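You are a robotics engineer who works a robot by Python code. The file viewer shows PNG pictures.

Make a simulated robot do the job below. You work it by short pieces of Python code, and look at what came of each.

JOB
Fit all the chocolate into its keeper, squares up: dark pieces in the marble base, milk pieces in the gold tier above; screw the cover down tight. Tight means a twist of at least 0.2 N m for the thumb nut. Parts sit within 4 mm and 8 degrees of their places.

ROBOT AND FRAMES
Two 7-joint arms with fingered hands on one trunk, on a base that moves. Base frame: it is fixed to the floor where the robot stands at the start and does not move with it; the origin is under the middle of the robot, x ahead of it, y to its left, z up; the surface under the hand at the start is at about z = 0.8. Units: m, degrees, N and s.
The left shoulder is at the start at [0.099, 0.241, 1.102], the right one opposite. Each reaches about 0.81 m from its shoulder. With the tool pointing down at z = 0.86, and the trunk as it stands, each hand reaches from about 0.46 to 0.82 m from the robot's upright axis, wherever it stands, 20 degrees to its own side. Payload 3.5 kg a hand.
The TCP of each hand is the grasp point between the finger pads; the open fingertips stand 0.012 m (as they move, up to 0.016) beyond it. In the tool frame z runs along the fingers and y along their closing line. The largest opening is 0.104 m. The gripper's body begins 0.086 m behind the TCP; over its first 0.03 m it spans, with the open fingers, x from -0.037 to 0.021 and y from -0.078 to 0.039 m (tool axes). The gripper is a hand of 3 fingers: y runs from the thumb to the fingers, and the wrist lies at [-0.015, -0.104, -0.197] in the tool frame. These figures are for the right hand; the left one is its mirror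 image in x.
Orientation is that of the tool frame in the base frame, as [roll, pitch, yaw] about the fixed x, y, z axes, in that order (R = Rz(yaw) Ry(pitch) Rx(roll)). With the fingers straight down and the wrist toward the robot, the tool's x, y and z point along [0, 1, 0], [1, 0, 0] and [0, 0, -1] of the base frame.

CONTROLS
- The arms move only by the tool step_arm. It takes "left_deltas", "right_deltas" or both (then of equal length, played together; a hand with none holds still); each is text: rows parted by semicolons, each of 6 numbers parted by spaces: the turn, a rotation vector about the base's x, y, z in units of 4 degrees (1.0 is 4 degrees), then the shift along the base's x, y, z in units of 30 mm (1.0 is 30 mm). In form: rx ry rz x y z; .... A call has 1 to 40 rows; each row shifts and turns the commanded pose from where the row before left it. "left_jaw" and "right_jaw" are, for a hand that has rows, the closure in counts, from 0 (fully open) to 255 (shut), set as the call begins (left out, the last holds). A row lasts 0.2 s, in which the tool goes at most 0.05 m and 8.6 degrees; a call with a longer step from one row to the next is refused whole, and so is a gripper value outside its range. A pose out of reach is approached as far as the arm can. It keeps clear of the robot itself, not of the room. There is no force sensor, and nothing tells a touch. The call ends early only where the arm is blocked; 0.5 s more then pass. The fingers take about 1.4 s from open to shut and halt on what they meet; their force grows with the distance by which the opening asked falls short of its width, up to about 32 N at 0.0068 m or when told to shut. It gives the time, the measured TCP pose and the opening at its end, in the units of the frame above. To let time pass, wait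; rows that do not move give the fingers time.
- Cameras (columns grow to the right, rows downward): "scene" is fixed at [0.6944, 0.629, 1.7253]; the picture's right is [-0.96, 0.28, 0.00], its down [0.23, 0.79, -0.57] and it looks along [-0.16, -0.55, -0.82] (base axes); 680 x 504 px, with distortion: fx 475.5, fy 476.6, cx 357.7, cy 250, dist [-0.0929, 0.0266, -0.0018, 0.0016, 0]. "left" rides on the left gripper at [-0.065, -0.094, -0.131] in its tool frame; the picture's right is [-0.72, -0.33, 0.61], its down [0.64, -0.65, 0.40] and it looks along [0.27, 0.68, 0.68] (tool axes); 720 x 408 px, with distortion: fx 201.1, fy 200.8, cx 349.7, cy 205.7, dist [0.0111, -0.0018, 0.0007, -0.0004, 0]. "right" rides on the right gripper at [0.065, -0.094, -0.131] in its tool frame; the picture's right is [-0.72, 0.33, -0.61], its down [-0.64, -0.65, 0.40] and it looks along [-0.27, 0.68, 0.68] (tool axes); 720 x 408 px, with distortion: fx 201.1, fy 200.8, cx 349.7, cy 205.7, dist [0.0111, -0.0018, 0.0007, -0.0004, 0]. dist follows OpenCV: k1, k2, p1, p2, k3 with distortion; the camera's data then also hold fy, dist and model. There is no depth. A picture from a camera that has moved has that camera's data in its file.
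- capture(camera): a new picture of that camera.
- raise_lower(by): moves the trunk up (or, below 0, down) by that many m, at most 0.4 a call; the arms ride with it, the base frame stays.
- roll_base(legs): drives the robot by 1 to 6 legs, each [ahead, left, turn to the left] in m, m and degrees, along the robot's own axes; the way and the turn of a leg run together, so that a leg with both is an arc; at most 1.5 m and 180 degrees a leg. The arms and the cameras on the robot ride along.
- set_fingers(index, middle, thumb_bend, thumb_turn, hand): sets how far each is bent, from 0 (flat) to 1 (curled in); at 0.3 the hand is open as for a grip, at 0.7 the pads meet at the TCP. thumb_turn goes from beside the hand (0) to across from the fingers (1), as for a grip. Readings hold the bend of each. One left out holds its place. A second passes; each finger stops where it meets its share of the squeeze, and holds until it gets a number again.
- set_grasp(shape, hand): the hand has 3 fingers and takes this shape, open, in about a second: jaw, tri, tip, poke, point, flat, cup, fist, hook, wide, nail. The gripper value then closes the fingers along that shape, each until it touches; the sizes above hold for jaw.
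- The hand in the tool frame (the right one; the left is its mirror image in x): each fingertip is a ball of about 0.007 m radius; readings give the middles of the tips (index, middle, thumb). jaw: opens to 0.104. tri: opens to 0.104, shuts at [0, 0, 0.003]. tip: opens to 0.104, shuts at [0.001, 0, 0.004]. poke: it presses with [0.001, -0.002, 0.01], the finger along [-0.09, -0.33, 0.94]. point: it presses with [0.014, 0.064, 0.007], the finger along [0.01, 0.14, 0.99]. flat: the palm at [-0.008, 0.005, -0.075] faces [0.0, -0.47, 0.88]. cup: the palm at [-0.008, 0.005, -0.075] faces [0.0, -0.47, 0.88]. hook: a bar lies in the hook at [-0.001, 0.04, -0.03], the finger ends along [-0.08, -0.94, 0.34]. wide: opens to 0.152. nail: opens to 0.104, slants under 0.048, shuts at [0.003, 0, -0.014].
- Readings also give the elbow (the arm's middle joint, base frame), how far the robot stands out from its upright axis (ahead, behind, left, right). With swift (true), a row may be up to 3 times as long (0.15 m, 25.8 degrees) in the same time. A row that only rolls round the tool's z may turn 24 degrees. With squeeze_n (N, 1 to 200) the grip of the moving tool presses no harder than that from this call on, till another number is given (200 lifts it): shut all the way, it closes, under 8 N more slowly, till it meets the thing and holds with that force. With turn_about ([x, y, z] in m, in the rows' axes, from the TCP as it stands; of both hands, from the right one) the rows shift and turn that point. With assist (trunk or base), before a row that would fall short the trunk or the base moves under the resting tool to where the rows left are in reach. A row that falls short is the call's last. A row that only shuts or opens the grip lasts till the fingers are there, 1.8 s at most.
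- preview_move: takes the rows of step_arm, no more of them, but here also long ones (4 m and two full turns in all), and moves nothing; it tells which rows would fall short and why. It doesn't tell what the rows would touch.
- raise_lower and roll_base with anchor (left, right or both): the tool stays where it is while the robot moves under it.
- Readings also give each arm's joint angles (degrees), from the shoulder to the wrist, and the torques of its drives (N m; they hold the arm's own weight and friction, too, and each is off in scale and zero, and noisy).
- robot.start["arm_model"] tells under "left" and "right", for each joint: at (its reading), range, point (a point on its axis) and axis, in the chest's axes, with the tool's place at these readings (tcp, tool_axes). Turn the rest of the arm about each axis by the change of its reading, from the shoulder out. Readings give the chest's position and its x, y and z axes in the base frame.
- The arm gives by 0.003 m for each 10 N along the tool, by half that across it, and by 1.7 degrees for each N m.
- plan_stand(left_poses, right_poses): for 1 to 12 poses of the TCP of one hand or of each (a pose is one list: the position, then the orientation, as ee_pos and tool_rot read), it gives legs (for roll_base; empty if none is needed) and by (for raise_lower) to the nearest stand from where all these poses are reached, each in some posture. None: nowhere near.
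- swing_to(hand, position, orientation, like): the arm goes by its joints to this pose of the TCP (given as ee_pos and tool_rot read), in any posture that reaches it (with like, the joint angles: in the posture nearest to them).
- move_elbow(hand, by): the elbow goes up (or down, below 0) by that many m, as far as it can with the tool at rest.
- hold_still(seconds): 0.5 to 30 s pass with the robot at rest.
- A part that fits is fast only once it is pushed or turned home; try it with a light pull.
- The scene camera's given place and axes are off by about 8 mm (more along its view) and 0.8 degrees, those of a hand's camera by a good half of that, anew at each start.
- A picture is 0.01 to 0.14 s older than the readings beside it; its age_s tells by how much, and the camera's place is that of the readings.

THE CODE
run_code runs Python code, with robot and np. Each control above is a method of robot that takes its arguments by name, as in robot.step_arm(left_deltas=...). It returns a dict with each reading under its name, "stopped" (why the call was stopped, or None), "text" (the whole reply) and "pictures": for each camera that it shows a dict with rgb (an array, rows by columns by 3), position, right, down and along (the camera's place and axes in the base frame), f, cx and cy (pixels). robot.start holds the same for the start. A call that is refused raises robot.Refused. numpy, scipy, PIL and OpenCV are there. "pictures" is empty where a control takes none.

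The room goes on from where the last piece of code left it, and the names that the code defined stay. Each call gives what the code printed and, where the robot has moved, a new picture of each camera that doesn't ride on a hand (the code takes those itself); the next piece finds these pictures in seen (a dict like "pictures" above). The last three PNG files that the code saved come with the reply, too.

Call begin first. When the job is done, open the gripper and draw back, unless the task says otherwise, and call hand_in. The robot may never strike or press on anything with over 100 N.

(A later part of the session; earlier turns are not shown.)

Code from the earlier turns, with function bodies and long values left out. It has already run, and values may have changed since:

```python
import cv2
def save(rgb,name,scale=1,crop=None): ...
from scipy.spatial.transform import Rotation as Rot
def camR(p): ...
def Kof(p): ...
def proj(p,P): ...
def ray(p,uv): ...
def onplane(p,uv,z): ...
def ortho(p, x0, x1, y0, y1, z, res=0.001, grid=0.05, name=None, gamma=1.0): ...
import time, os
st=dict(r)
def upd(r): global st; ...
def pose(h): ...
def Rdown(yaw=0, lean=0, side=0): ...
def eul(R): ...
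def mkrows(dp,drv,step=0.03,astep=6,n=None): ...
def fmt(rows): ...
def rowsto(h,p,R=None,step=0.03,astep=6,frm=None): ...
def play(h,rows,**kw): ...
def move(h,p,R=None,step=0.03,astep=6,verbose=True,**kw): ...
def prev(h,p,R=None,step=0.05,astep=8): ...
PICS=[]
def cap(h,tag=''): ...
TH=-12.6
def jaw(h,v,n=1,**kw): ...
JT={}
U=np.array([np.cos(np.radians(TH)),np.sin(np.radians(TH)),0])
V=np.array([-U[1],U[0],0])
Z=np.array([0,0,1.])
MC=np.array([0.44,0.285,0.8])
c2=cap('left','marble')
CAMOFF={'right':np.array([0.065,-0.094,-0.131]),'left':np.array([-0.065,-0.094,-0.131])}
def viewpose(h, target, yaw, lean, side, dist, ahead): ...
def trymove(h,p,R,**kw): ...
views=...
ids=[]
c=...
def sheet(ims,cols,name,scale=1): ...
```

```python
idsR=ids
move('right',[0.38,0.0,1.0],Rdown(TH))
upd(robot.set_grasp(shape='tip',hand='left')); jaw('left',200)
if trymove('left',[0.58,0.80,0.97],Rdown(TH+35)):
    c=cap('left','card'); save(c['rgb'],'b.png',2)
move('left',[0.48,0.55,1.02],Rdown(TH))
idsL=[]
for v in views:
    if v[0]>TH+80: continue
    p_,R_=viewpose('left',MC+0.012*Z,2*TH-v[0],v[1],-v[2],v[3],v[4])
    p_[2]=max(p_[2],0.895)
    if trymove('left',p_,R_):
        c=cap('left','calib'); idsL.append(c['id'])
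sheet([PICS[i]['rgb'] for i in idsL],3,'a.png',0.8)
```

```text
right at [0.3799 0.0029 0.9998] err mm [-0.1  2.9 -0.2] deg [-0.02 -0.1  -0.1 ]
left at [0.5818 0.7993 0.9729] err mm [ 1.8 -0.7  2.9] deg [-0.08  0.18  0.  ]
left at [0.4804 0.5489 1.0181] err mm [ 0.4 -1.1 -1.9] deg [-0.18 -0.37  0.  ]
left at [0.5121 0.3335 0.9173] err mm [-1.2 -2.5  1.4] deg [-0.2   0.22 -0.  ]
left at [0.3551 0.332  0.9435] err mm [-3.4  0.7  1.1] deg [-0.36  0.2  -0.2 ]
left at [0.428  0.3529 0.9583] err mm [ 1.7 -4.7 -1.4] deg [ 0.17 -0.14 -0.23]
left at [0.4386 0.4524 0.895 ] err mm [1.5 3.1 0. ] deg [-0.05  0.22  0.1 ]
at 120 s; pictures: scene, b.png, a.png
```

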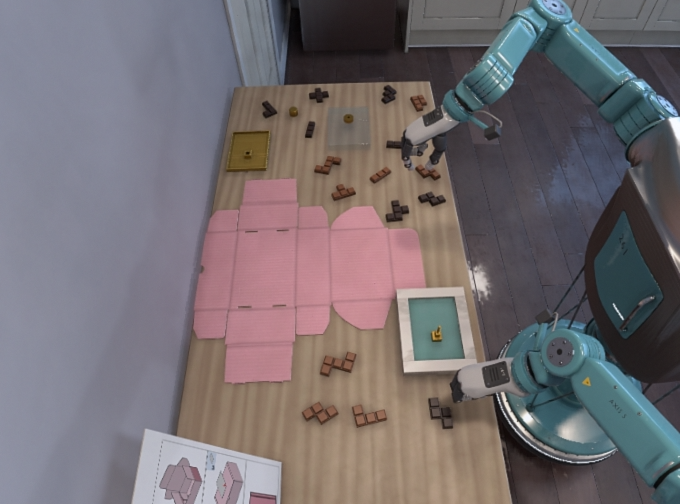

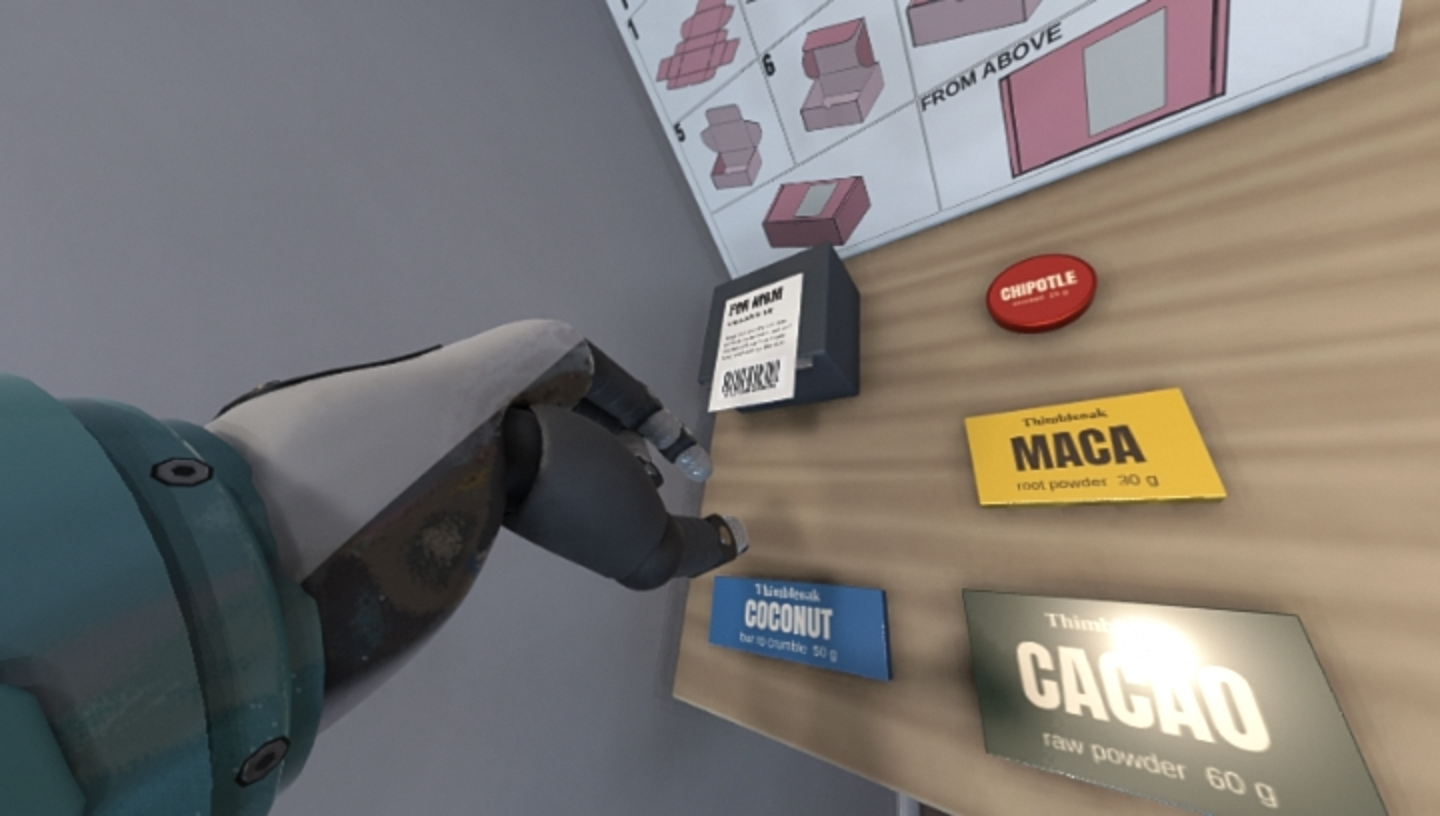

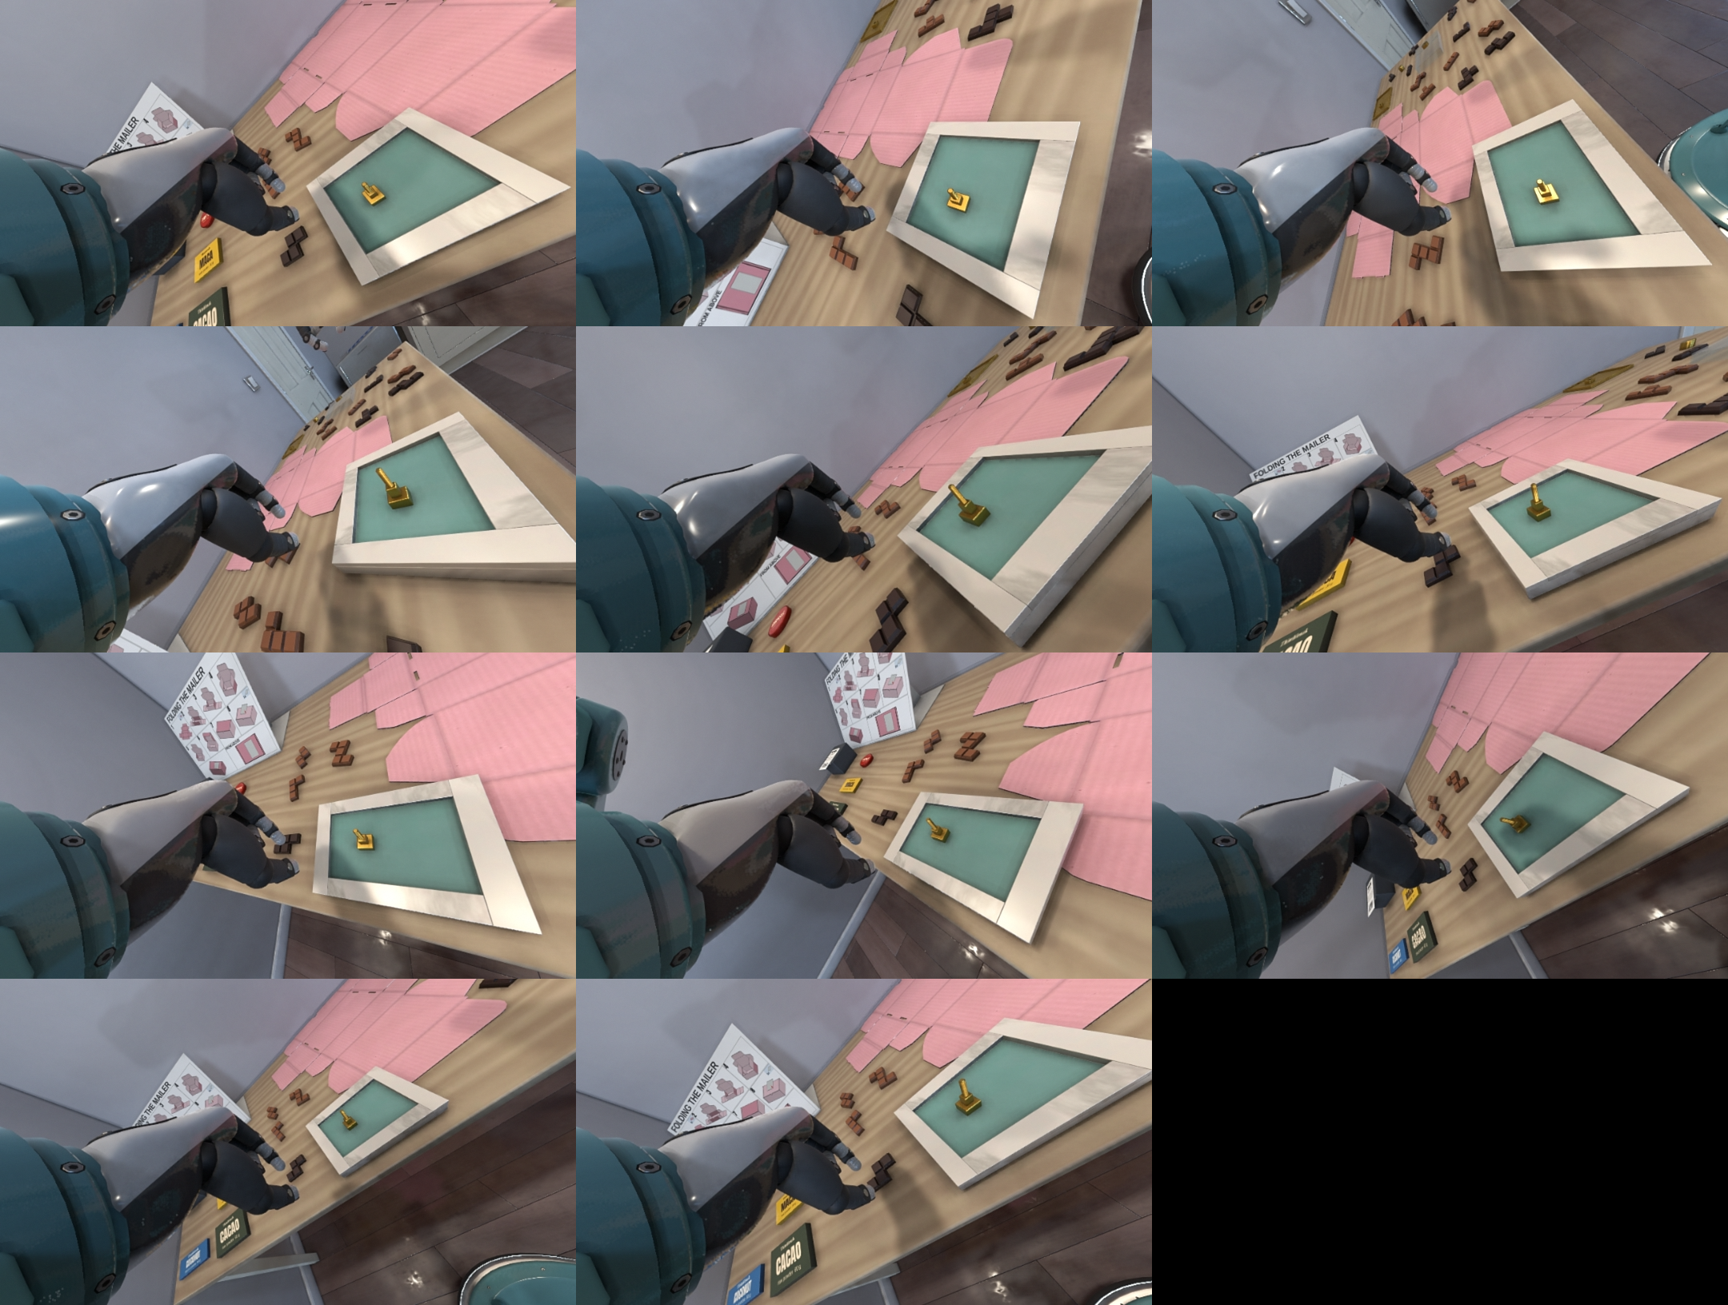

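```python
from scipy.optimize import least_squares
from scipy.ndimage import map_coordinates, gaussian_filter
NOM={}
for h in('right','left'):
    cs=[c for c in PICS if c['cam']==h]
    t=np.array([c['R'].T@(c['position']-c['tcp']) for c in cs]); Rm=Rot.from_matrix([c['R'].T@camR(c).T for c in cs]).mean()
    print(h,t.mean(0),t.std(0),Rm.as_matrix().T)
    NOM[h]=(CAMOFF[h].copy(),Rm.as_matrix())   # tool<-cam
def toolpose(c):
    t,Rm=NOM[c['cam']]
    Rc=Rot.from_matrix(camR(c).T).as_matrix()@Rm.T
    R=Rot.from_matrix([Rc,c['R']]).mean().as_matrix()
    pc=c['position']-R@t
    return 0.5*(pc+c['tcp']),R
MOUNT={'right':np.zeros(6),'left':np.zeros(6)}
def mkcam(c,mount=None,noise=None):
    h=c['cam']; m=MOUNT[h] if mount is None else mount
    if 'tp' not in c: c['tp']=toolpose(c)
    p,R=c['tp']
    if noise is not None:
        p=p+noise[:3]; R=Rot.from_rotvec(noise[3:]).as_matrix()@R
    t,Rm=NOM[h]
    Rc=R@Rot.from_rotvec(m[3:]).as_matrix()@Rm
    o={k:c[k] for k in('rgb','f','fy','cx','cy','dist','cam','id')}
    o.update(position=p+R@(t+m[:3]),right=Rc[:,0],down=Rc[:,1],along=Rc[:,2],tcp=p,R=R)
    return o
def rz(a): 
    a=np.radians(a); return np.array([[np.cos(a),-np.sin(a),0],[np.sin(a),np.cos(a),0],[0,0,1]])
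def rect_samples(a,b,n=14,m=0.06):
    # returns local pts, tangent, outward normal
    P=[];T=[];N=[]
    for (p0,p1,nn) in [((a,-b),(a,b),(1,0)),((-a,-b),(-a,b),(-1,0)),((-a,b),(a,b),(0,1)),((-a,-b),(a,-b),(0,-1))]:
        for s in np.linspace(m,1-m,n):
            P.append([p0[0]+(p1[0]-p0[0])*s,p0[1]+(p1[1]-p0[1])*s,0]); t=np.array(p1,float)-p0; T.append([*(t/np.linalg.norm(t)),0]); N.append([*nn,0])
    return np.array(P),np.array(T),np.array(N,float)
def marble_model(g):
    cx,cy,zt,an,A,B,a,b=g
    P1,T1,N1=rect_samples(A,B); P2,T2,N2=rect_samples(a,b)
    R=rz(an)
    return np.vstack([P1,P2])@R.T+[cx,cy,zt],np.vstack([T1,T2])@R.T,np.vstack([N1,-N2])@R.T
def edge_search(img,cam,P,T,N,rng,sign=-1,thr=4,sig=2.0):
    uv=proj(cam,P); tv=proj(cam,P+T*1e-3)-uv; nv=proj(cam,P+N*1e-3)-uv
    tv/=np.linalg.norm(tv,axis=1,keepdims=True)+1e-12
    n=np.c_[-tv[:,1],tv[:,0]]; n*=np.sign((n*nv).sum(1))[:,None]
    s=np.arange(-rng-1,rng+1.01,0.25)
    prof=0
    for k in(-2,-1,0,1,2):
        q=uv[:,None,:]+k*tv[:,None,:]+s[None,:,None]*n[:,None,:]
        prof=prof+map_coordinates(img,[q[...,1],q[...,0]],order=3,mode='nearest')/5
    gr=sign*(prof[:,4:]-prof[:,:-4]); s2=s[2:-2]
    if sign==0: gr=np.abs(prof[:,4:]-prof[:,:-4])
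    j=np.argmax(gr*np.exp(-0.5*(s2/(sig*rng))**2),1); ok=(j>0)&(j<len(s2)-1); j=np.clip(j,1,len(s2)-2); ii=np.arange(len(j))
    a,b,c=gr[ii,j-1],gr[ii,j],gr[ii,j+1]
    d=s2[j]+0.25*np.clip(0.5*(a-c)/(a-2*b+c-1e-9),-1,1)
    H,W=img.shape
    ok&=(b>thr)&(uv[:,0]>4)&(uv[:,0]<W-5)&(uv[:,1]>4)&(uv[:,1]<H-5)
    return uv+d[:,None]*n,n,ok,b
def chan(c):
    return np.asarray(c['rgb'],float).min(2)
g=np.array([0.438,0.290,0.815,TH,0.077,0.097,0.052,0.072])
cal=[PICS[i] for i in idsR+idsL]
def draw(cam,P,im=None,sc=1,col=(255,0,0)):
    if im is None: im=np.ascontiguousarray(cv2.resize(np.asarray(cam['rgb']).astype(np.uint8),None,fx=sc,fy=sc,interpolation=cv2.INTER_CUBIC))
    for u in proj(cam,P):
        if abs(u).max()<5000: cv2.circle(im,(int(round((u[0]+.5)*sc-.5)),int(round((u[1]+.5)*sc-.5))),1,col,-1)
    return im
sheet([draw(mkcam(c),marble_model(g)[0]) for c in cal[::2]],3,'a.png',0.8)
```

```text
right [ 0.0654 -0.0936 -0.1315] [0.0008 0.0008 0.0011] [[-0.7192  0.326  -0.6135]
 [-0.6406 -0.653   0.404 ]
 [-0.2689  0.6836  0.6785]]
left [-0.0639 -0.0941 -0.132 ] [0.0009 0.0007 0.001 ] [[-0.719  -0.3259  0.6139]
 [ 0.6408 -0.6529  0.4039]
 [ 0.2692  0.6838  0.6782]]
at 120 s; pictures: a.png
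```

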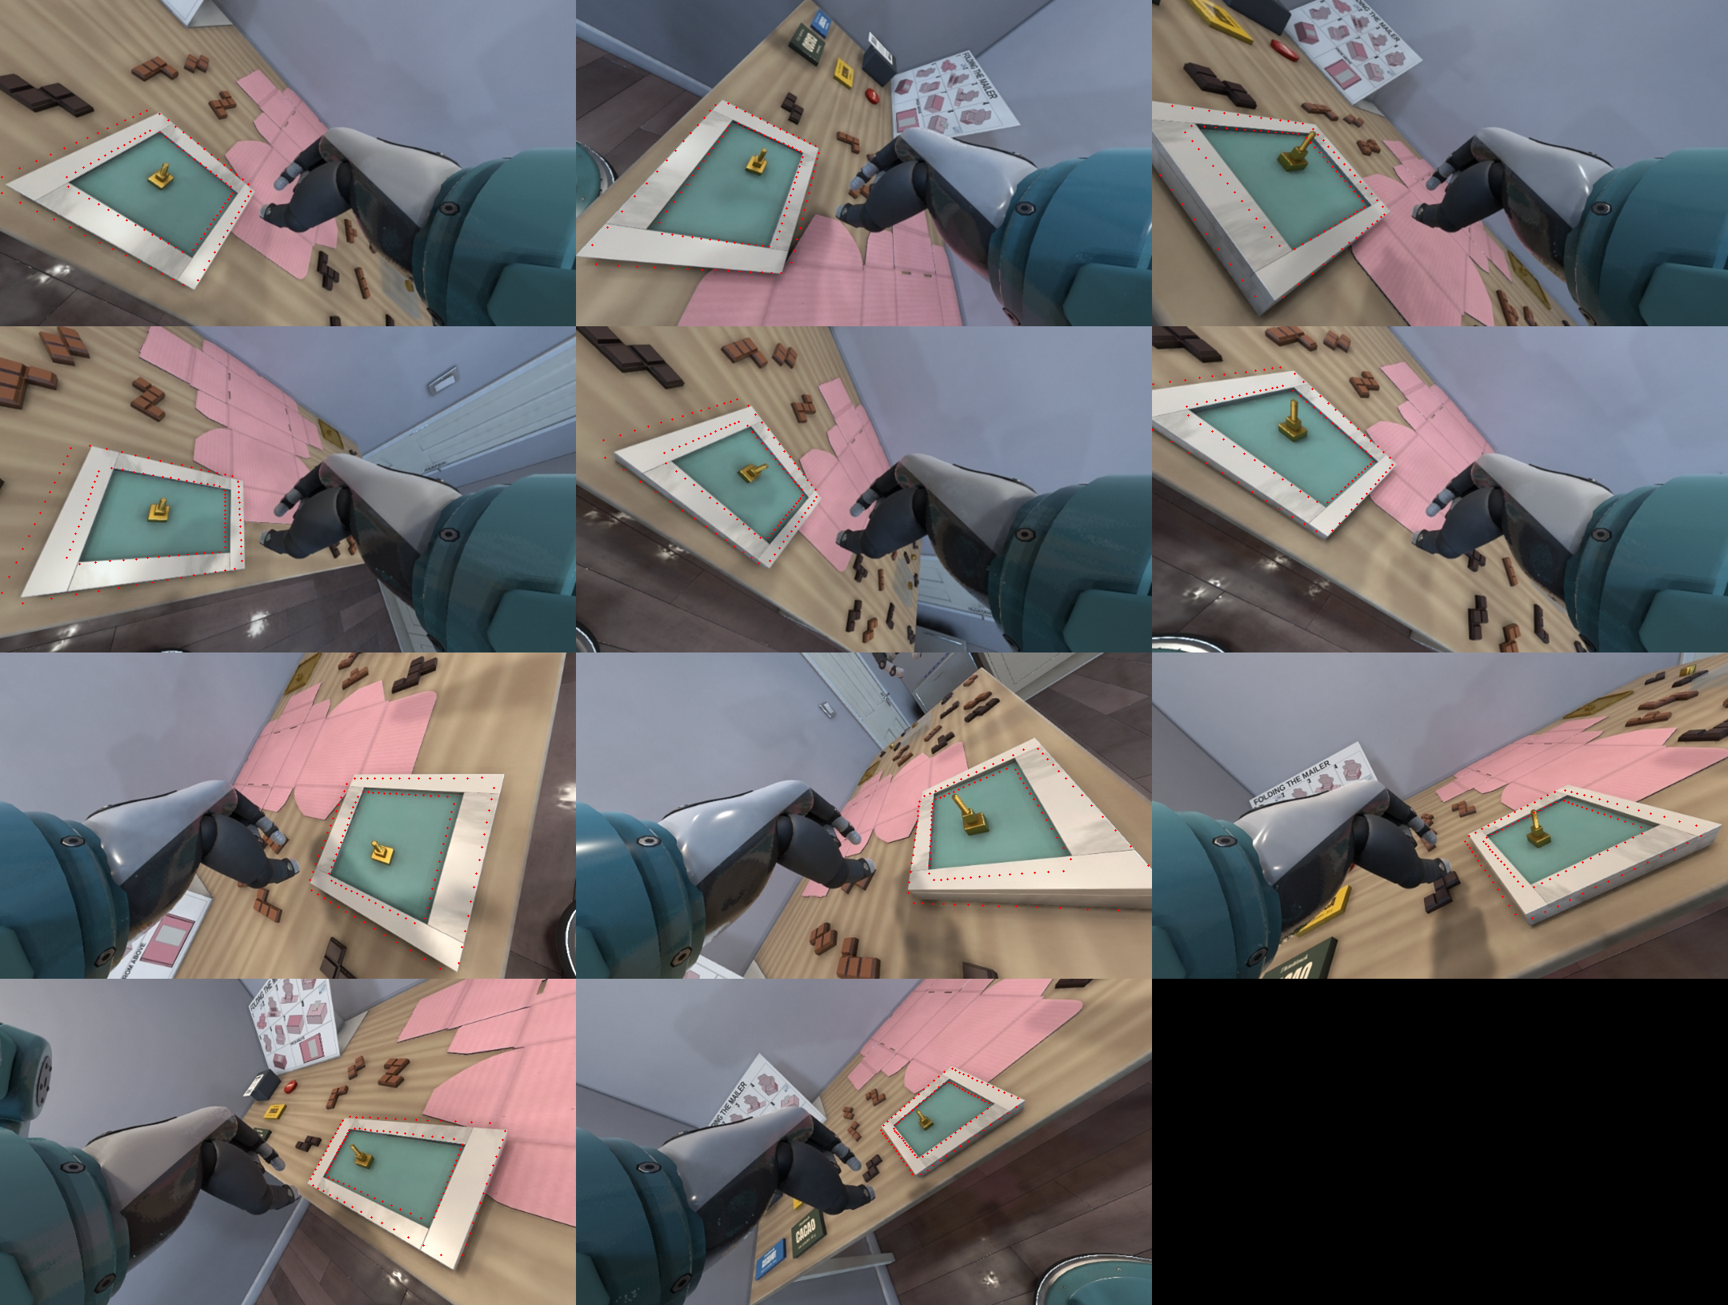

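```python
NOM['right']=(np.array([0.0651,-0.0937,-0.1316]),NOM['right'][1]); NOM['left']=(np.array([-0.0645,-0.0939,-0.1318]),NOM['left'][1])
for c in PICS: c.pop('tp',None)
SIG=np.r_[[0.0005]*3,[np.radians(0.06)]*3]
from scipy.sparse import lil_matrix
def bundle(g,cal,rngs,pernoise=True):
    mounts={h:MOUNT[h].copy() for h in MOUNT}; nz=np.zeros((len(cal),6))
    for rng in rngs:
        P,T,N=marble_model(g); meas=[]
        for k,c in enumerate(cal):
            cam=mkcam(c,mounts[c['cam']],nz[k]); meas.append(edge_search(chan(c),cam,P,T,N,rng,thr=8))
        use=pernoise and rng<=4
        def f(x):
            gg=x[:8]; mm={'right':x[8:14],'left':x[14:20]}; P=marble_model(gg)[0]; r=[]
            for k,c in enumerate(cal):
                n6=x[20+6*k:26+6*k] if use else None
                q,n,ok,_=meas[k]; e=((proj(mkcam(c,mm[c['cam']],n6),P)-q)*n).sum(1)*ok
                s=0.3 if use else 1.0
                e=e/s; r.append(np.sign(e)*np.sqrt(np.log1p(e*e))*(0.5 if use else 1))
            r.append(x[8:20]/np.tile(np.r_[[0.005]*3,[0.01]*3],2))
            if use: r.append(x[20:]/np.tile(SIG,len(cal)))
            return np.concatenate(r)
        x0=np.r_[g,mounts['right'],mounts['left'],nz.ravel() if use else []]
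        xs=np.r_[[1e-3]*3,0.3,[1e-3]*4,np.tile(np.r_[[1e-3]*3,[3e-3]*3],(len(x0)-8)//6)]
        sp=None
        if use:
            n=len(P); sp=lil_matrix((n*len(cal)+12+6*len(cal),len(x0)))
            sp[:n*len(cal)+12,:20]=1
            for k in range(len(cal)):
                sp[n*k:n*k+n,20+6*k:26+6*k]=1; sp[n*len(cal)+12+6*k:n*len(cal)+18+6*k,20+6*k:26+6*k]=1
        if use:
            from scipy.optimize._numdiff import approx_derivative, group_columns
            gr=group_columns(sp.tocsr())
            jac=lambda x: approx_derivative(f,x,method='2-point',abs_step=1e-7,sparsity=(sp.tocsr(),gr)).toarray()
            s=least_squares(f,x0,jac=jac,x_scale=xs,max_nfev=25)
        else: s=least_squares(f,x0,x_scale=xs,max_nfev=20)
        x=s.x; g=x[:8]; mounts={'right':x[8:14],'left':x[14:20]}
        if use: nz=x[20:].reshape(-1,6)
        print(rng,'cost',round(s.cost,1),g)
    cov=np.linalg.inv(s.jac.T@s.jac); print('sd',np.sqrt(np.diag(cov))[:20])
    return g,mounts,nz,meas
t=time.time()
g0=np.array([0.438,0.286,0.818,TH,0.074,0.094,0.051,0.071])
g1,mounts,nz,meas=bundle(g0,cal,[14,10,6,4,2,1.5])
print(time.time()-t)
for h in mounts: print(h,mounts[h][:3]*1e3,np.degrees(mounts[h][3:]))
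print(nz.std(0)/SIG)
P=marble_model(g1)[0]
for k,c in enumerate(cal):
    q,n,ok,_=meas[k]; e=((proj(mkcam(c,mounts[c['cam']],nz[k]),P)-q)*n).sum(1)
    print(c['id'],ok.sum(),np.round([np.median(e[14*j:14*j+14][ok[14*j:14*j+14]]) if ok[14*j:14*j+14].any() else 0 for j in range(8)],2), np.round(nz[k][:3]*1e3,1))
sheet([draw(mkcam(cal[k],mounts[cal[k]['cam']],nz[k]),P) for k in range(0,len(cal),2)],3,'a.png',0.8)
```

```text
14 cost 296.0 [  0.4316   0.2862   0.826  -14.154    0.0729   0.0929   0.0503   0.0703]
10 cost 274.5 [  0.4316   0.2863   0.826  -14.1656   0.0729   0.0929   0.0503   0.0702]
6 cost 270.5 [  0.4316   0.2863   0.826  -14.1657   0.0729   0.0929   0.0503   0.0702]
4 cost 66.8 [  0.4315   0.2862   0.8258 -14.1426   0.0727   0.0927   0.0502   0.0701]
2 cost 64.1 [  0.4315   0.2862   0.8258 -14.1451   0.0727   0.0927   0.0502   0.0701]
1.5 cost 64.1 [  0.4315   0.2862   0.8258 -14.1451   0.0727   0.0927   0.0502   0.0701]
sd [0.0002 0.0002 0.0005 0.1014 0.0002 0.0003 0.0001 0.0002 0.0004 0.0004 0.0007 0.001  0.0011 0.0018 0.0004 0.0004 0.0007 0.001  0.0011 0.0018]
15.687985897064209
right [ 1.2515 -1.2598 -5.2537] [ 0.6822  0.0326 -0.1052]
left [-2.4885  0.5599  0.1922] [-0.0145  0.171   0.1849]
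[0.9017 0.828  0.5459 0.3097 0.2453 0.3017]
30 112 [-0.14 -0.11 -0.03 -0.02  0.   -0.06 -0.05 -0.08] [-0.2  0.1 -0.2]
31 112 [-0.01  0.03 -0.08 -0.1  -0.03 -0.   -0.05 -0.07] [ 0.3  0.3 -0.1]
32 112 [ 0.05  0.03 -0.14 -0.05 -0.08 -0.03 -0.08  0.01] [ 0.5  0.1 -0. ]
33 109 [-0.04 -0.02 -0.24  0.04  0.03 -0.06 -0.09  0.11] [-0.4  0.4 -0.2]
34 108 [-0.08  0.12 -0.06 -0.09 -0.1   0.1   0.03  0.02] [ 0.1  0.6 -0.2]
35 112 [-0.04  0.06 -0.05 -0.05 -0.13 -0.03 -0.07 -0.07] [-0.4  0.   0.1]
36 112 [-0.09 -0.08  0.12  0.04  0.02 -0.04  0.11 -0.08] [-0.4 -0.5  0.3]
37 112 [-0.13 -0.25  0.11 -0.11  0.08 -0.08  0.13 -0.16] [-0.6 -0.2 -0.3]
38 112 [-0.19 -0.05  0.01 -0.08 -0.01  0.02 -0.02 -0.08] [-0.   0.6 -0.2]
39 112 [-0.12 -0.07 -0.08 -0.06 -0.14 -0.05 -0.06 -0.14] [ 0.4 -0.4  0.2]
40 108 [-0.05  0.09  0.09 -0.12 -0.1  -0.03 -0.01 -0.24] [-0.6  0.   0.5]
42 112 [-0.09 -0.05  0.    0.12  0.02  0.02 -0.12  0.  ] [ 0.3 -0.4  0.4]
43 112 [-0.    0.09 -0.04 -0.09 -0.09  0.14 -0.05 -0.05] [0.5 0.1 0.4]
44 112 [-0.02  0.    0.04 -0.01  0.04 -0.01  0.04 -0.03] [ 0.2 -0.2 -0.2]
45 111 [ 0.05  0.11  0.03 -0.11 -0.06  0.12  0.08 -0.05] [ 0.3 -0.   0.4]
46 107 [-0.08  0.21 -0.21 -0.01 -0.08  0.22 -0.09  0.06] [ 0.2 -0.  -0. ]
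47 110 [-0.07  0.05 -0.01 -0.04 -0.09  0.03 -0.02 -0.01] [ 0.2  0.6 -0.3]
48 112 [-0.07  0.04 -0.06  0.15  0.    0.01  0.07  0.14] [-1.  -0.5 -0.5]
49 112 [-0.03 -0.18 -0.04  0.14  0.03 -0.01 -0.04  0.11] [ 0.9 -0.6  0. ]
50 112 [-0.12  0.04 -0.04  0.04 -0.04  0.03 -0.05  0.12] [-0.3  0.8 -0.2]
51 112 [-0.08 -0.01 -0.09  0.03 -0.18 -0.13 -0.08 -0.05] [-0.4 -0.6  0.3]
52 108 [ 0.    0.05 -0.11 -0.01 -0.09  0.04  0.03  0.07] [ 0.3 -0.3 -0.2]
at 120 s; pictures: a.png
```

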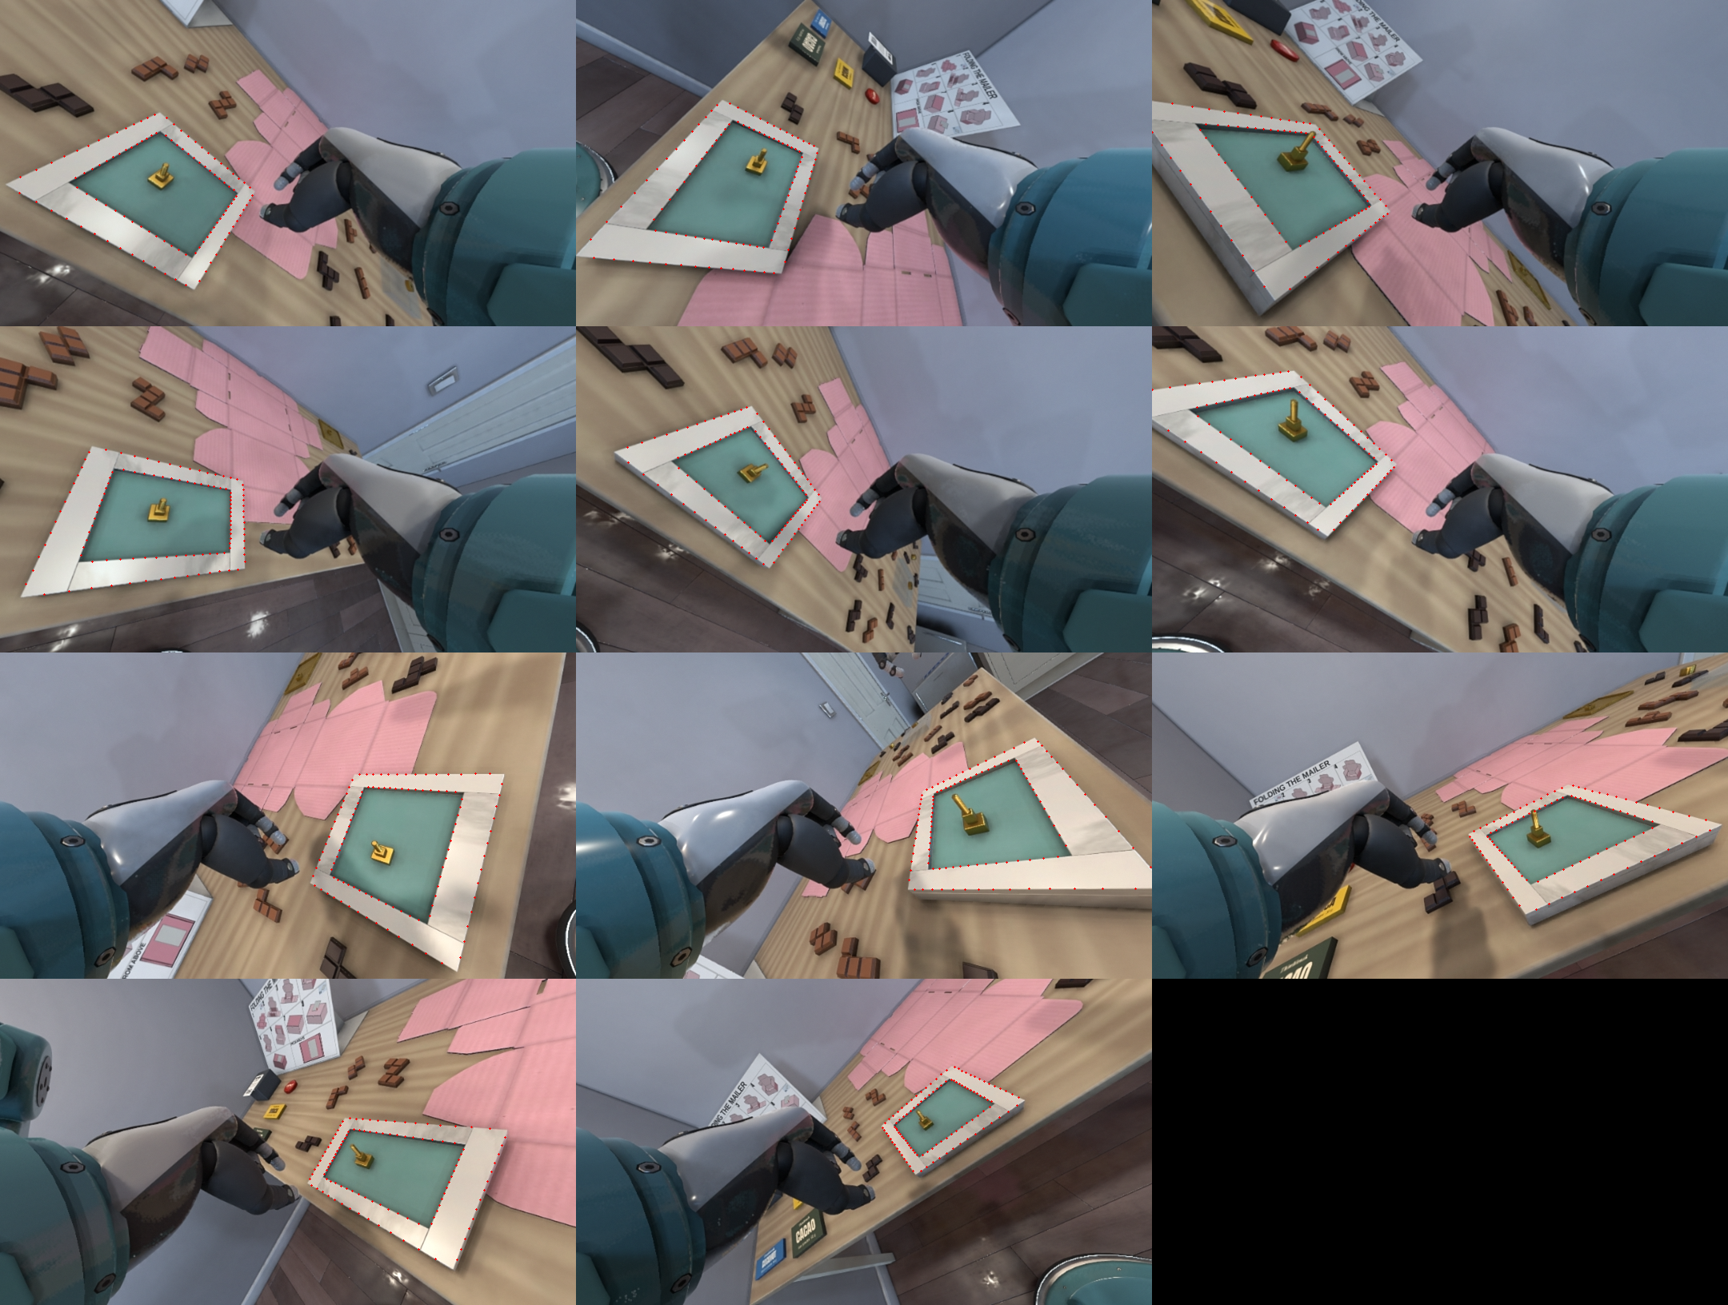

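```python
MOUNT.update(mounts); G=g1.copy()
for k,c in enumerate(cal): c['nz']=nz[k]
def CAM(c): return mkcam(c,None,c.get('nz'))
def vview(cam,target,half=0.03,px=400,up=(0,0,1),gamma=1.0):
    # virtual pinhole view centred on target
    d=np.array(target)-cam['position']; D=np.linalg.norm(d); a=d/D
    r=np.cross(a,up); r/=np.linalg.norm(r); dn=np.cross(a,r)
    f=px/2/(half/D)
    v=dict(position=cam['position'],right=r,down=dn,along=a,f=f,fy=f,cx=px/2,cy=px/2,dist=np.zeros(5))
    uu,vv=np.meshgrid(np.arange(px),np.arange(px))
    P=cam['position']+a+((uu-px/2)/f)[...,None]*r+((vv-px/2)/f)[...,None]*dn
    uv=proj(cam,P).astype(np.float32)
    im=cv2.remap(np.asarray(cam['rgb']).astype(np.uint8),uv[...,0],uv[...,1],cv2.INTER_CUBIC)
    if gamma!=1: im=(255*(im/255.)**gamma).astype(np.uint8)
    v['rgb']=np.ascontiguousarray(im); return v
def M2W(p,g=None):
    g=G if g is None else g
    return np.asarray(p,float)@rz(g[3]).T+[g[0],g[1],0]
post=M2W([0,0.02,0.84])
sheet([vview(CAM(PICS[i]),post,0.03,500)['rgb'] for i in(33,34,35,45,46,47)],3,'a.png')
sheet([vview(CAM(PICS[i]),[0.48,0.45,0.81],0.045,500,gamma=0.55)['rgb'] for i in(34,35,38,46,47,42)],3,'b.png')
```

```text
at 120 s; pictures: a.png, b.png
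```

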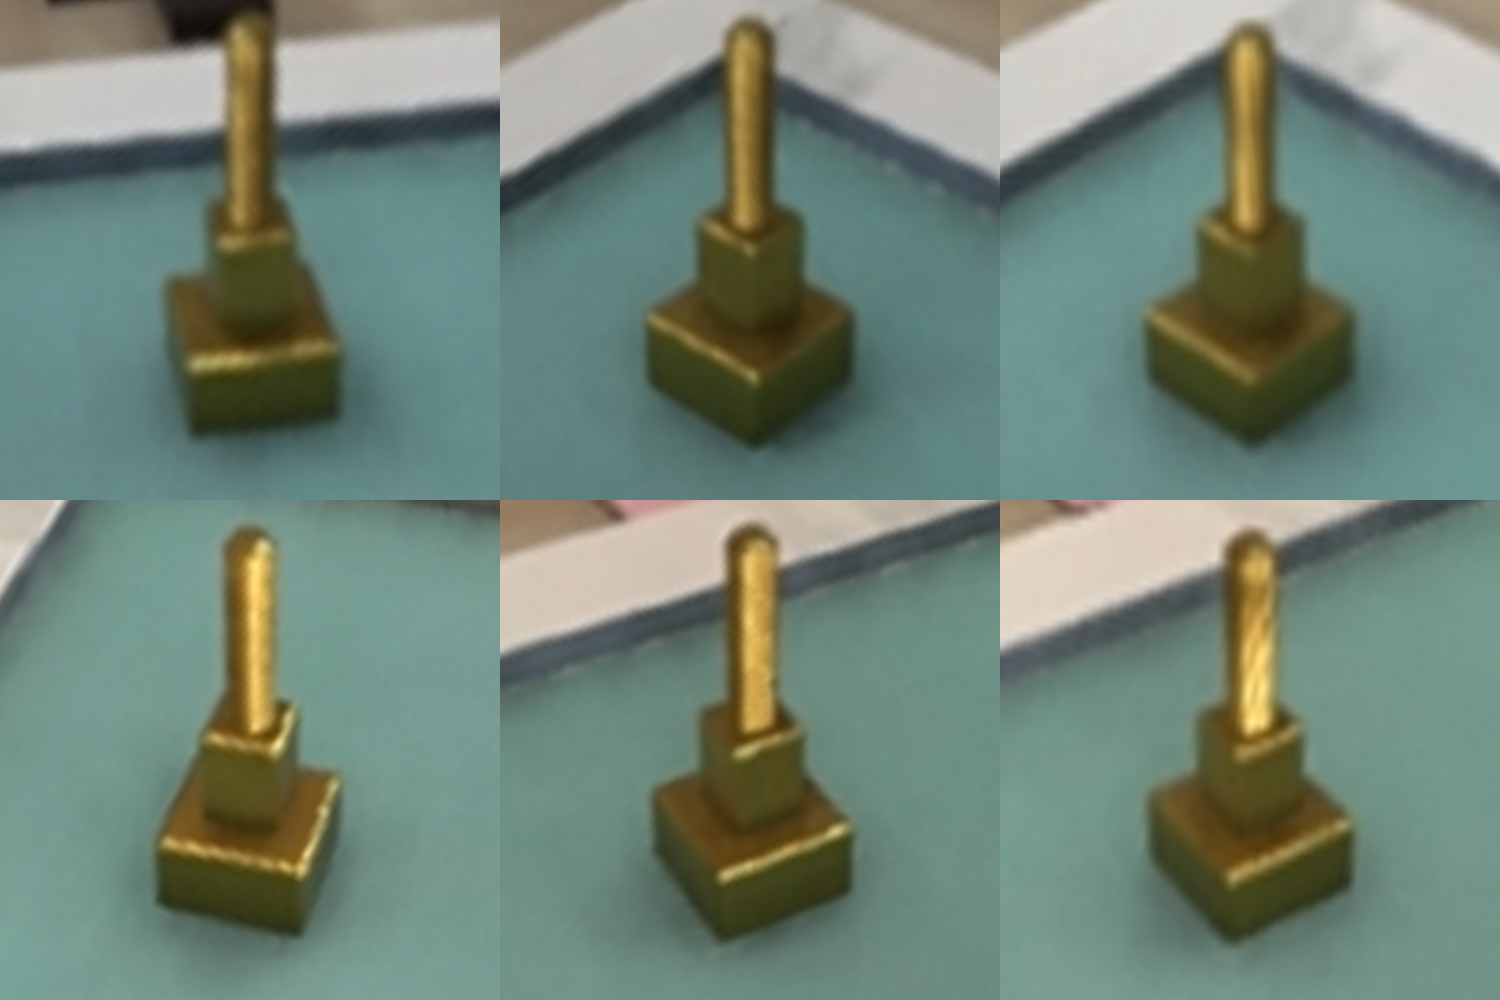

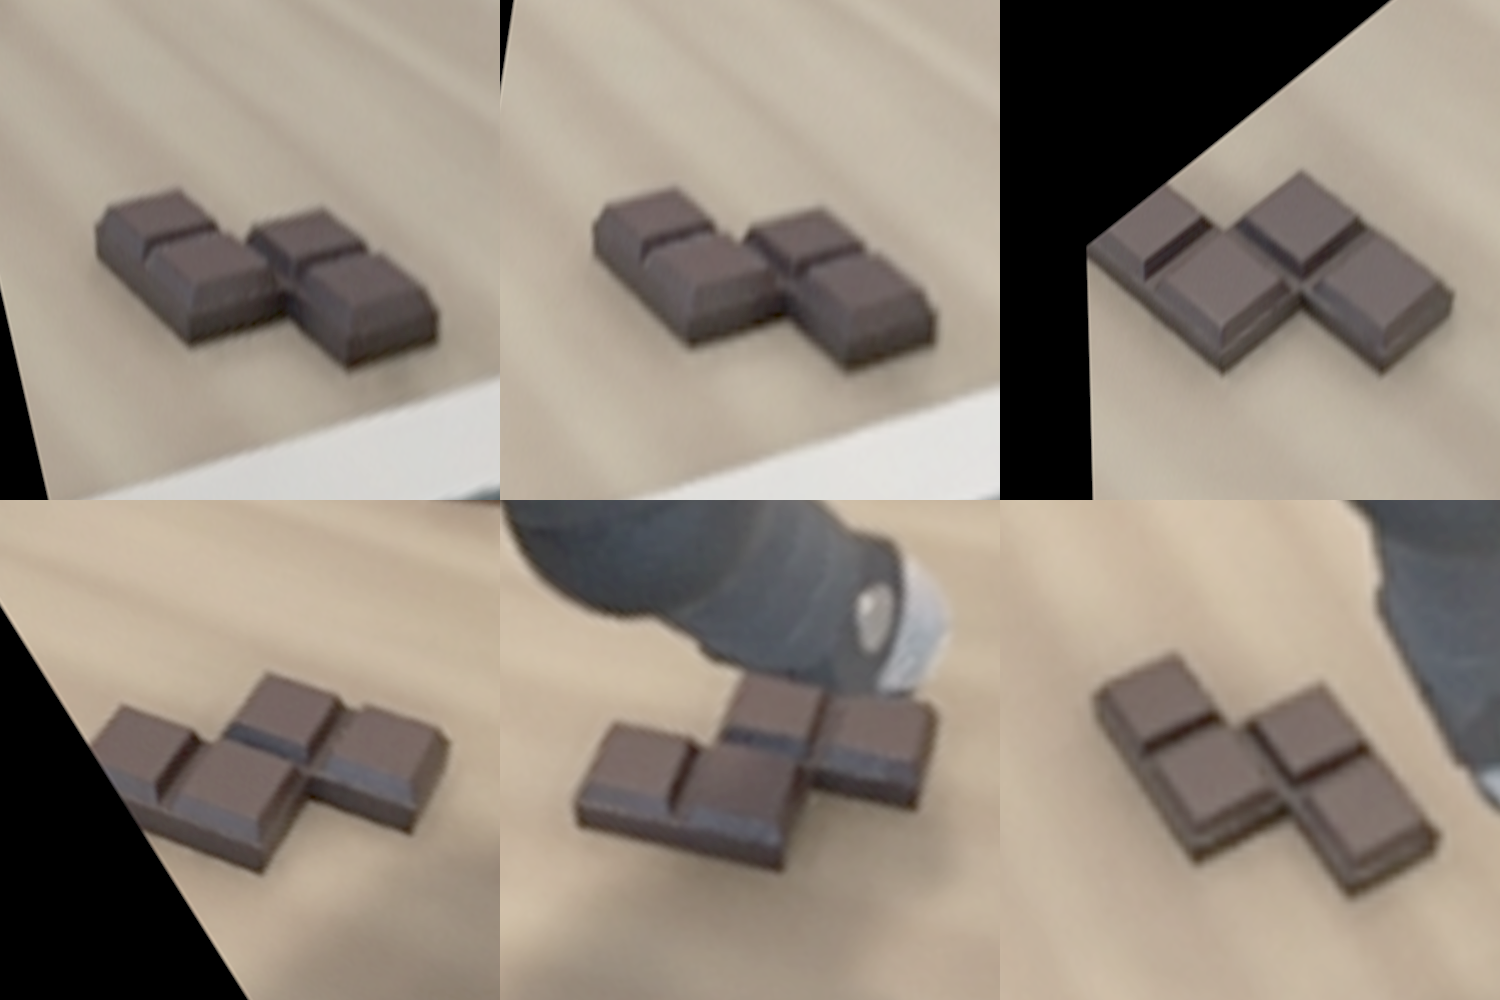

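```python
GEO=dict(p=0.02,e=0.0005,h1=0.0055,w1=0.009,w2=0.0075,h2=0.009)
DIRS=[(1,0),(0,1),(-1,0),(0,-1)]
def piece_polys(cells,geo=None):
    g=geo or GEO; p,e,h1,w1,w2,h2=[g[k] for k in('p','e','h1','w1','w2','h2')]
    S=set(map(tuple,cells)); a=p/2-e
    polys=[] # (layer, label, verts, normal, sortpoint)
    for (i,j) in S:
        c=np.array([i*p,j*p,0.])
        for k,(dx,dy) in enumerate(DIRS):
            n=np.array([dx,dy,0.]); t=np.array([-dy,dx,0.]); tx,ty=-dy,dx
            if (i+dx,j+dy) not in S:
                ext=[]
                for s in(-1,1):
                    if (i+s*tx,j+s*ty) in S: ext.append(p/2+e if (i+s*tx+dx,j+s*ty+dy) in S else p/2)
                    else: ext.append(a)
                v0=c+n*a-t*ext[0]; v1=c+n*a+t*ext[1]
                polys.append((0,k,[v0,v1,v1+Z*h1,v0+Z*h1],n,(v0+v1)/2))
            elif k<2:
                polys.append((1,4,[c-t*a+Z*h1,c+t*a+Z*h1,c+t*a+n*p+Z*h1,c-t*a+n*p+Z*h1],Z,c))
            nn=n*(h2-h1)+Z*(w1-w2)
            polys.append((2,5+k,[c+n*w1-t*w1+Z*h1,c+n*w1+t*w1+Z*h1,c+n*w2+t*w2+Z*h2,c+n*w2-t*w2+Z*h2],nn,c))
        sq=np.array([[1,1,0],[-1,1,0],[-1,-1,0],[1,-1,0.]])
        polys.append((1,4,c+sq*a+Z*h1,Z,c))
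        if {(i+1,j),(i,j+1),(i+1,j+1)}<=S: polys.append((1,4,c+[p/2,p/2,0]+sq*a+Z*h1,Z,c))
        polys.append((2,9,c+sq*w2+Z*h2,Z,c))
    return (np.array([q[0] for q in polys]),np.array([q[1] for q in polys]),np.array([np.array(q[2]) for q in polys]),np.array([q[3] for q in polys]),np.array([q[4] for q in polys]))
SS=6
def render(cam,pp,t,R,box,cols=None,ss=SS):
    lay,lab,Vv,Nn,Cc=pp
    cl=R.T@(cam['position']-t)
    vis=((cl-Vv[:,0])*Nn).sum(1)>0
    dist=np.linalg.norm(Cc[:,:2]-cl[:2],axis=1)
    order=[i for i in np.lexsort((-dist,lay)) if vis[i]]
    uv=proj(cam,Vv@R.T+t)
    x0,y0,x1,y1=box
    q=np.round(((uv-[x0,y0]+0.5)*ss-0.5)*16).astype(np.int32)
    if cols is None:
        im=np.zeros(((y1-y0)*ss,(x1-x0)*ss),np.uint8)
        for i in order: cv2.fillConvexPoly(im,q[i],int(lab[i])+1,8,4)
    else:
        im=np.zeros(((y1-y0)*ss,(x1-x0)*ss,4),np.uint8)
        for i in order: cv2.fillConvexPoly(im,q[i],cols[lab[i]],8,4)
    return im
PSF=0.55
def down(im,ss=SS):
    o=cv2.resize(im.astype(np.float32),(im.shape[1]//ss,im.shape[0]//ss),interpolation=cv2.INTER_AREA)
    return cv2.GaussianBlur(o,(5,5),PSF)
def getbox(cam,pp,t,R,m=6):
    uv=proj(cam,pp[2].reshape(-1,3)@R.T+t); H,W=cam['rgb'].shape[:2]
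    x0,y0=np.floor(uv.min(0)-m).astype(int); x1,y1=np.ceil(uv.max(0)+m).astype(int)
    x0=max(x0,0);y0=max(y0,0);x1=min(x1,W);y1=min(y1,H)
    if x1-x0<8 or y1-y0<8: return None
    return (x0,y0,x1,y1)
def lin_view(cam,model,x,steps,band=4,rob=12.,blur=0):
    # returns J,r (weighted, nuisance projected out), info
    pp,t,R=model(x,cam)
    box=getbox(cam,pp,t,R,band+2)
    if box is None: return None
    x0,y0,x1,y1=box
    L=render(cam,pp,t,R,box)
    I=np.asarray(cam['rgb'][y0:y1,x0:x1],np.float32)
    bl=(lambda a: cv2.GaussianBlur(a,(0,0),blur)) if blur else (lambda a:a)
    I=bl(I)
    cov=np.stack([bl(down((L==k+1).astype(np.uint8))) for k in range(10)],-1)
    al=cov.sum(-1)
    m=cv2.dilate((al>0.5).astype(np.uint8),cv2.getStructuringElement(cv2.MORPH_ELLIPSE,(2*band+1,2*band+1)))>0
    if 'mask' in cam: m&=~cam['mask'][y0:y1,x0:x1]
    if m.sum()<60 or (al[m]>0.5).sum()<40: return None
    yy,xx=np.mgrid[0:y1-y0,0:x1-x0]; xx=xx/(x1-x0)*2-1; yy=yy/(y1-y0)*2-1
    dt=cv2.distanceTransform((al<0.5).astype(np.uint8),cv2.DIST_L2,3); ao=np.exp(-dt/3)
    bgb=np.stack([np.ones_like(xx),xx,yy,xx*xx,xx*yy,yy*yy,ao],-1)
    A=np.concatenate([cov,(cov[...,9]*xx)[...,None],(cov[...,9]*yy)[...,None],bgb*(1-al)[...,None]],-1)[m]; b=I[m]
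    w=np.ones(len(b))
    # prior: face colours near the mean piece colour
    mean=np.median(b[al[m]>0.5],0); Pm=np.zeros((A.shape[1],A.shape[1])); Pb=np.zeros((A.shape[1],3))
    for k in range(A.shape[1]): Pm[k,k]=0.3 if k<10 else (0.01 if k==12 else 0.3)
    Pb[:10]=0.3*mean
    for it in range(4):
        Aw=A*w[:,None]; co=np.linalg.solve(Aw.T@A+Pm,Aw.T@b+Pb); r=b-A@co
        w=1/(1+(r*r).mean(1)/rob**2)
    bg=bgb@co[12:]
    cols=[tuple(float(v) for v in np.clip(np.round(co[k]),0,255))+(255.,) for k in range(10)]
    def img(xx_):
        pp,t,R=model(xx_,cam); o=bl(down(render(cam,pp,t,R,box,cols)))
        return (o[...,:3]+(1-o[...,3:]/255)*bg)[m]
    J=[]
    for k,s in enumerate(steps):
        d=np.zeros(len(x)); d[k]=s
        J.append((img(x+d)-img(x-d))/2 if s else np.zeros_like(b))
    J=np.array(J) # n,px,3
    Aw=A*w[:,None]; Ni=np.linalg.inv(Aw.T@A+Pm)
    J=np.array([j-A@(Ni@(Aw.T@j)) for j in J])
    sw=np.sqrt(w)[:,None]
    pred=I.copy(); pred[m]=A@co
    return (J*sw).reshape(len(x),-1).T,(r*sw).ravel(),dict(box=box,I=I,pred=pred,m=m,rms=float(np.sqrt((w*(r*r).mean(1)).sum()/w.sum())),cost=float(np.log1p((r*r).mean(1)/rob**2).mean()),co=co)
def fit(cams,model,x,steps,blurs=(2,2,1,1,0,0,0,0),prior=None,verbose=False,rob=12.,band=4):
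    x=np.array(x,float); steps=np.array(steps,float); xp=x.copy()
    for bl in blurs:
        H=np.zeros((len(x),len(x))); gq=np.zeros(len(x)); infos=[]
        sc=1+bl
        for cam in cams:
            o=lin_view(cam,model,x,steps*sc,band=band+int(1.5*bl),blur=bl,rob=rob*(1+bl))
            if o is None: infos.append(None); continue
            J,r,info=o; s2=(max(info['rms'],2)**2)*12*(1+bl*bl)
            H+=J.T@J/s2; gq+=J.T@r/s2; infos.append(info)
        if prior is not None:
            wq=(steps*sc/np.array(prior))**2; H+=np.diag(wq); gq+=wq*(xp-x)/np.where(steps>0,steps*sc,1)
        H+=np.eye(len(x))*1e-3
        d=np.linalg.solve(H,gq); d*=min(1,4/max(abs(d).max(),1e-9))
        x=x+d*steps*sc
        if verbose: print(bl,x,[round(i['rms'],1) if i else None for i in infos])
    sd=np.sqrt(np.diag(np.linalg.inv(H)))*steps*sc
    return x,sd,infos
def show(infos,name,sc=5,cols=3,gamma=0.6):
    ims=[]
    for i in infos:
        if i is None: continue
        a=np.hstack([i['I'],i['pred']]); a=255*(np.clip(a,0,255)/255)**gamma
        ims.append(cv2.resize(a.astype(np.uint8),None,fx=sc,fy=sc,interpolation=cv2.INTER_CUBIC))
    sheet(ims,cols,name)
_=ortho(CAM(PICS[42]),0.42,0.55,0.38,0.52,0.813,0.0002,grid=0.02,name='a.png',gamma=0.6)
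_=ortho(CAM(PICS[30]),0.42,0.55,0.38,0.52,0.813,0.0002,grid=0.02,name='b.png',gamma=0.6)
```

```text
at 120 s; pictures: a.png, b.png
```

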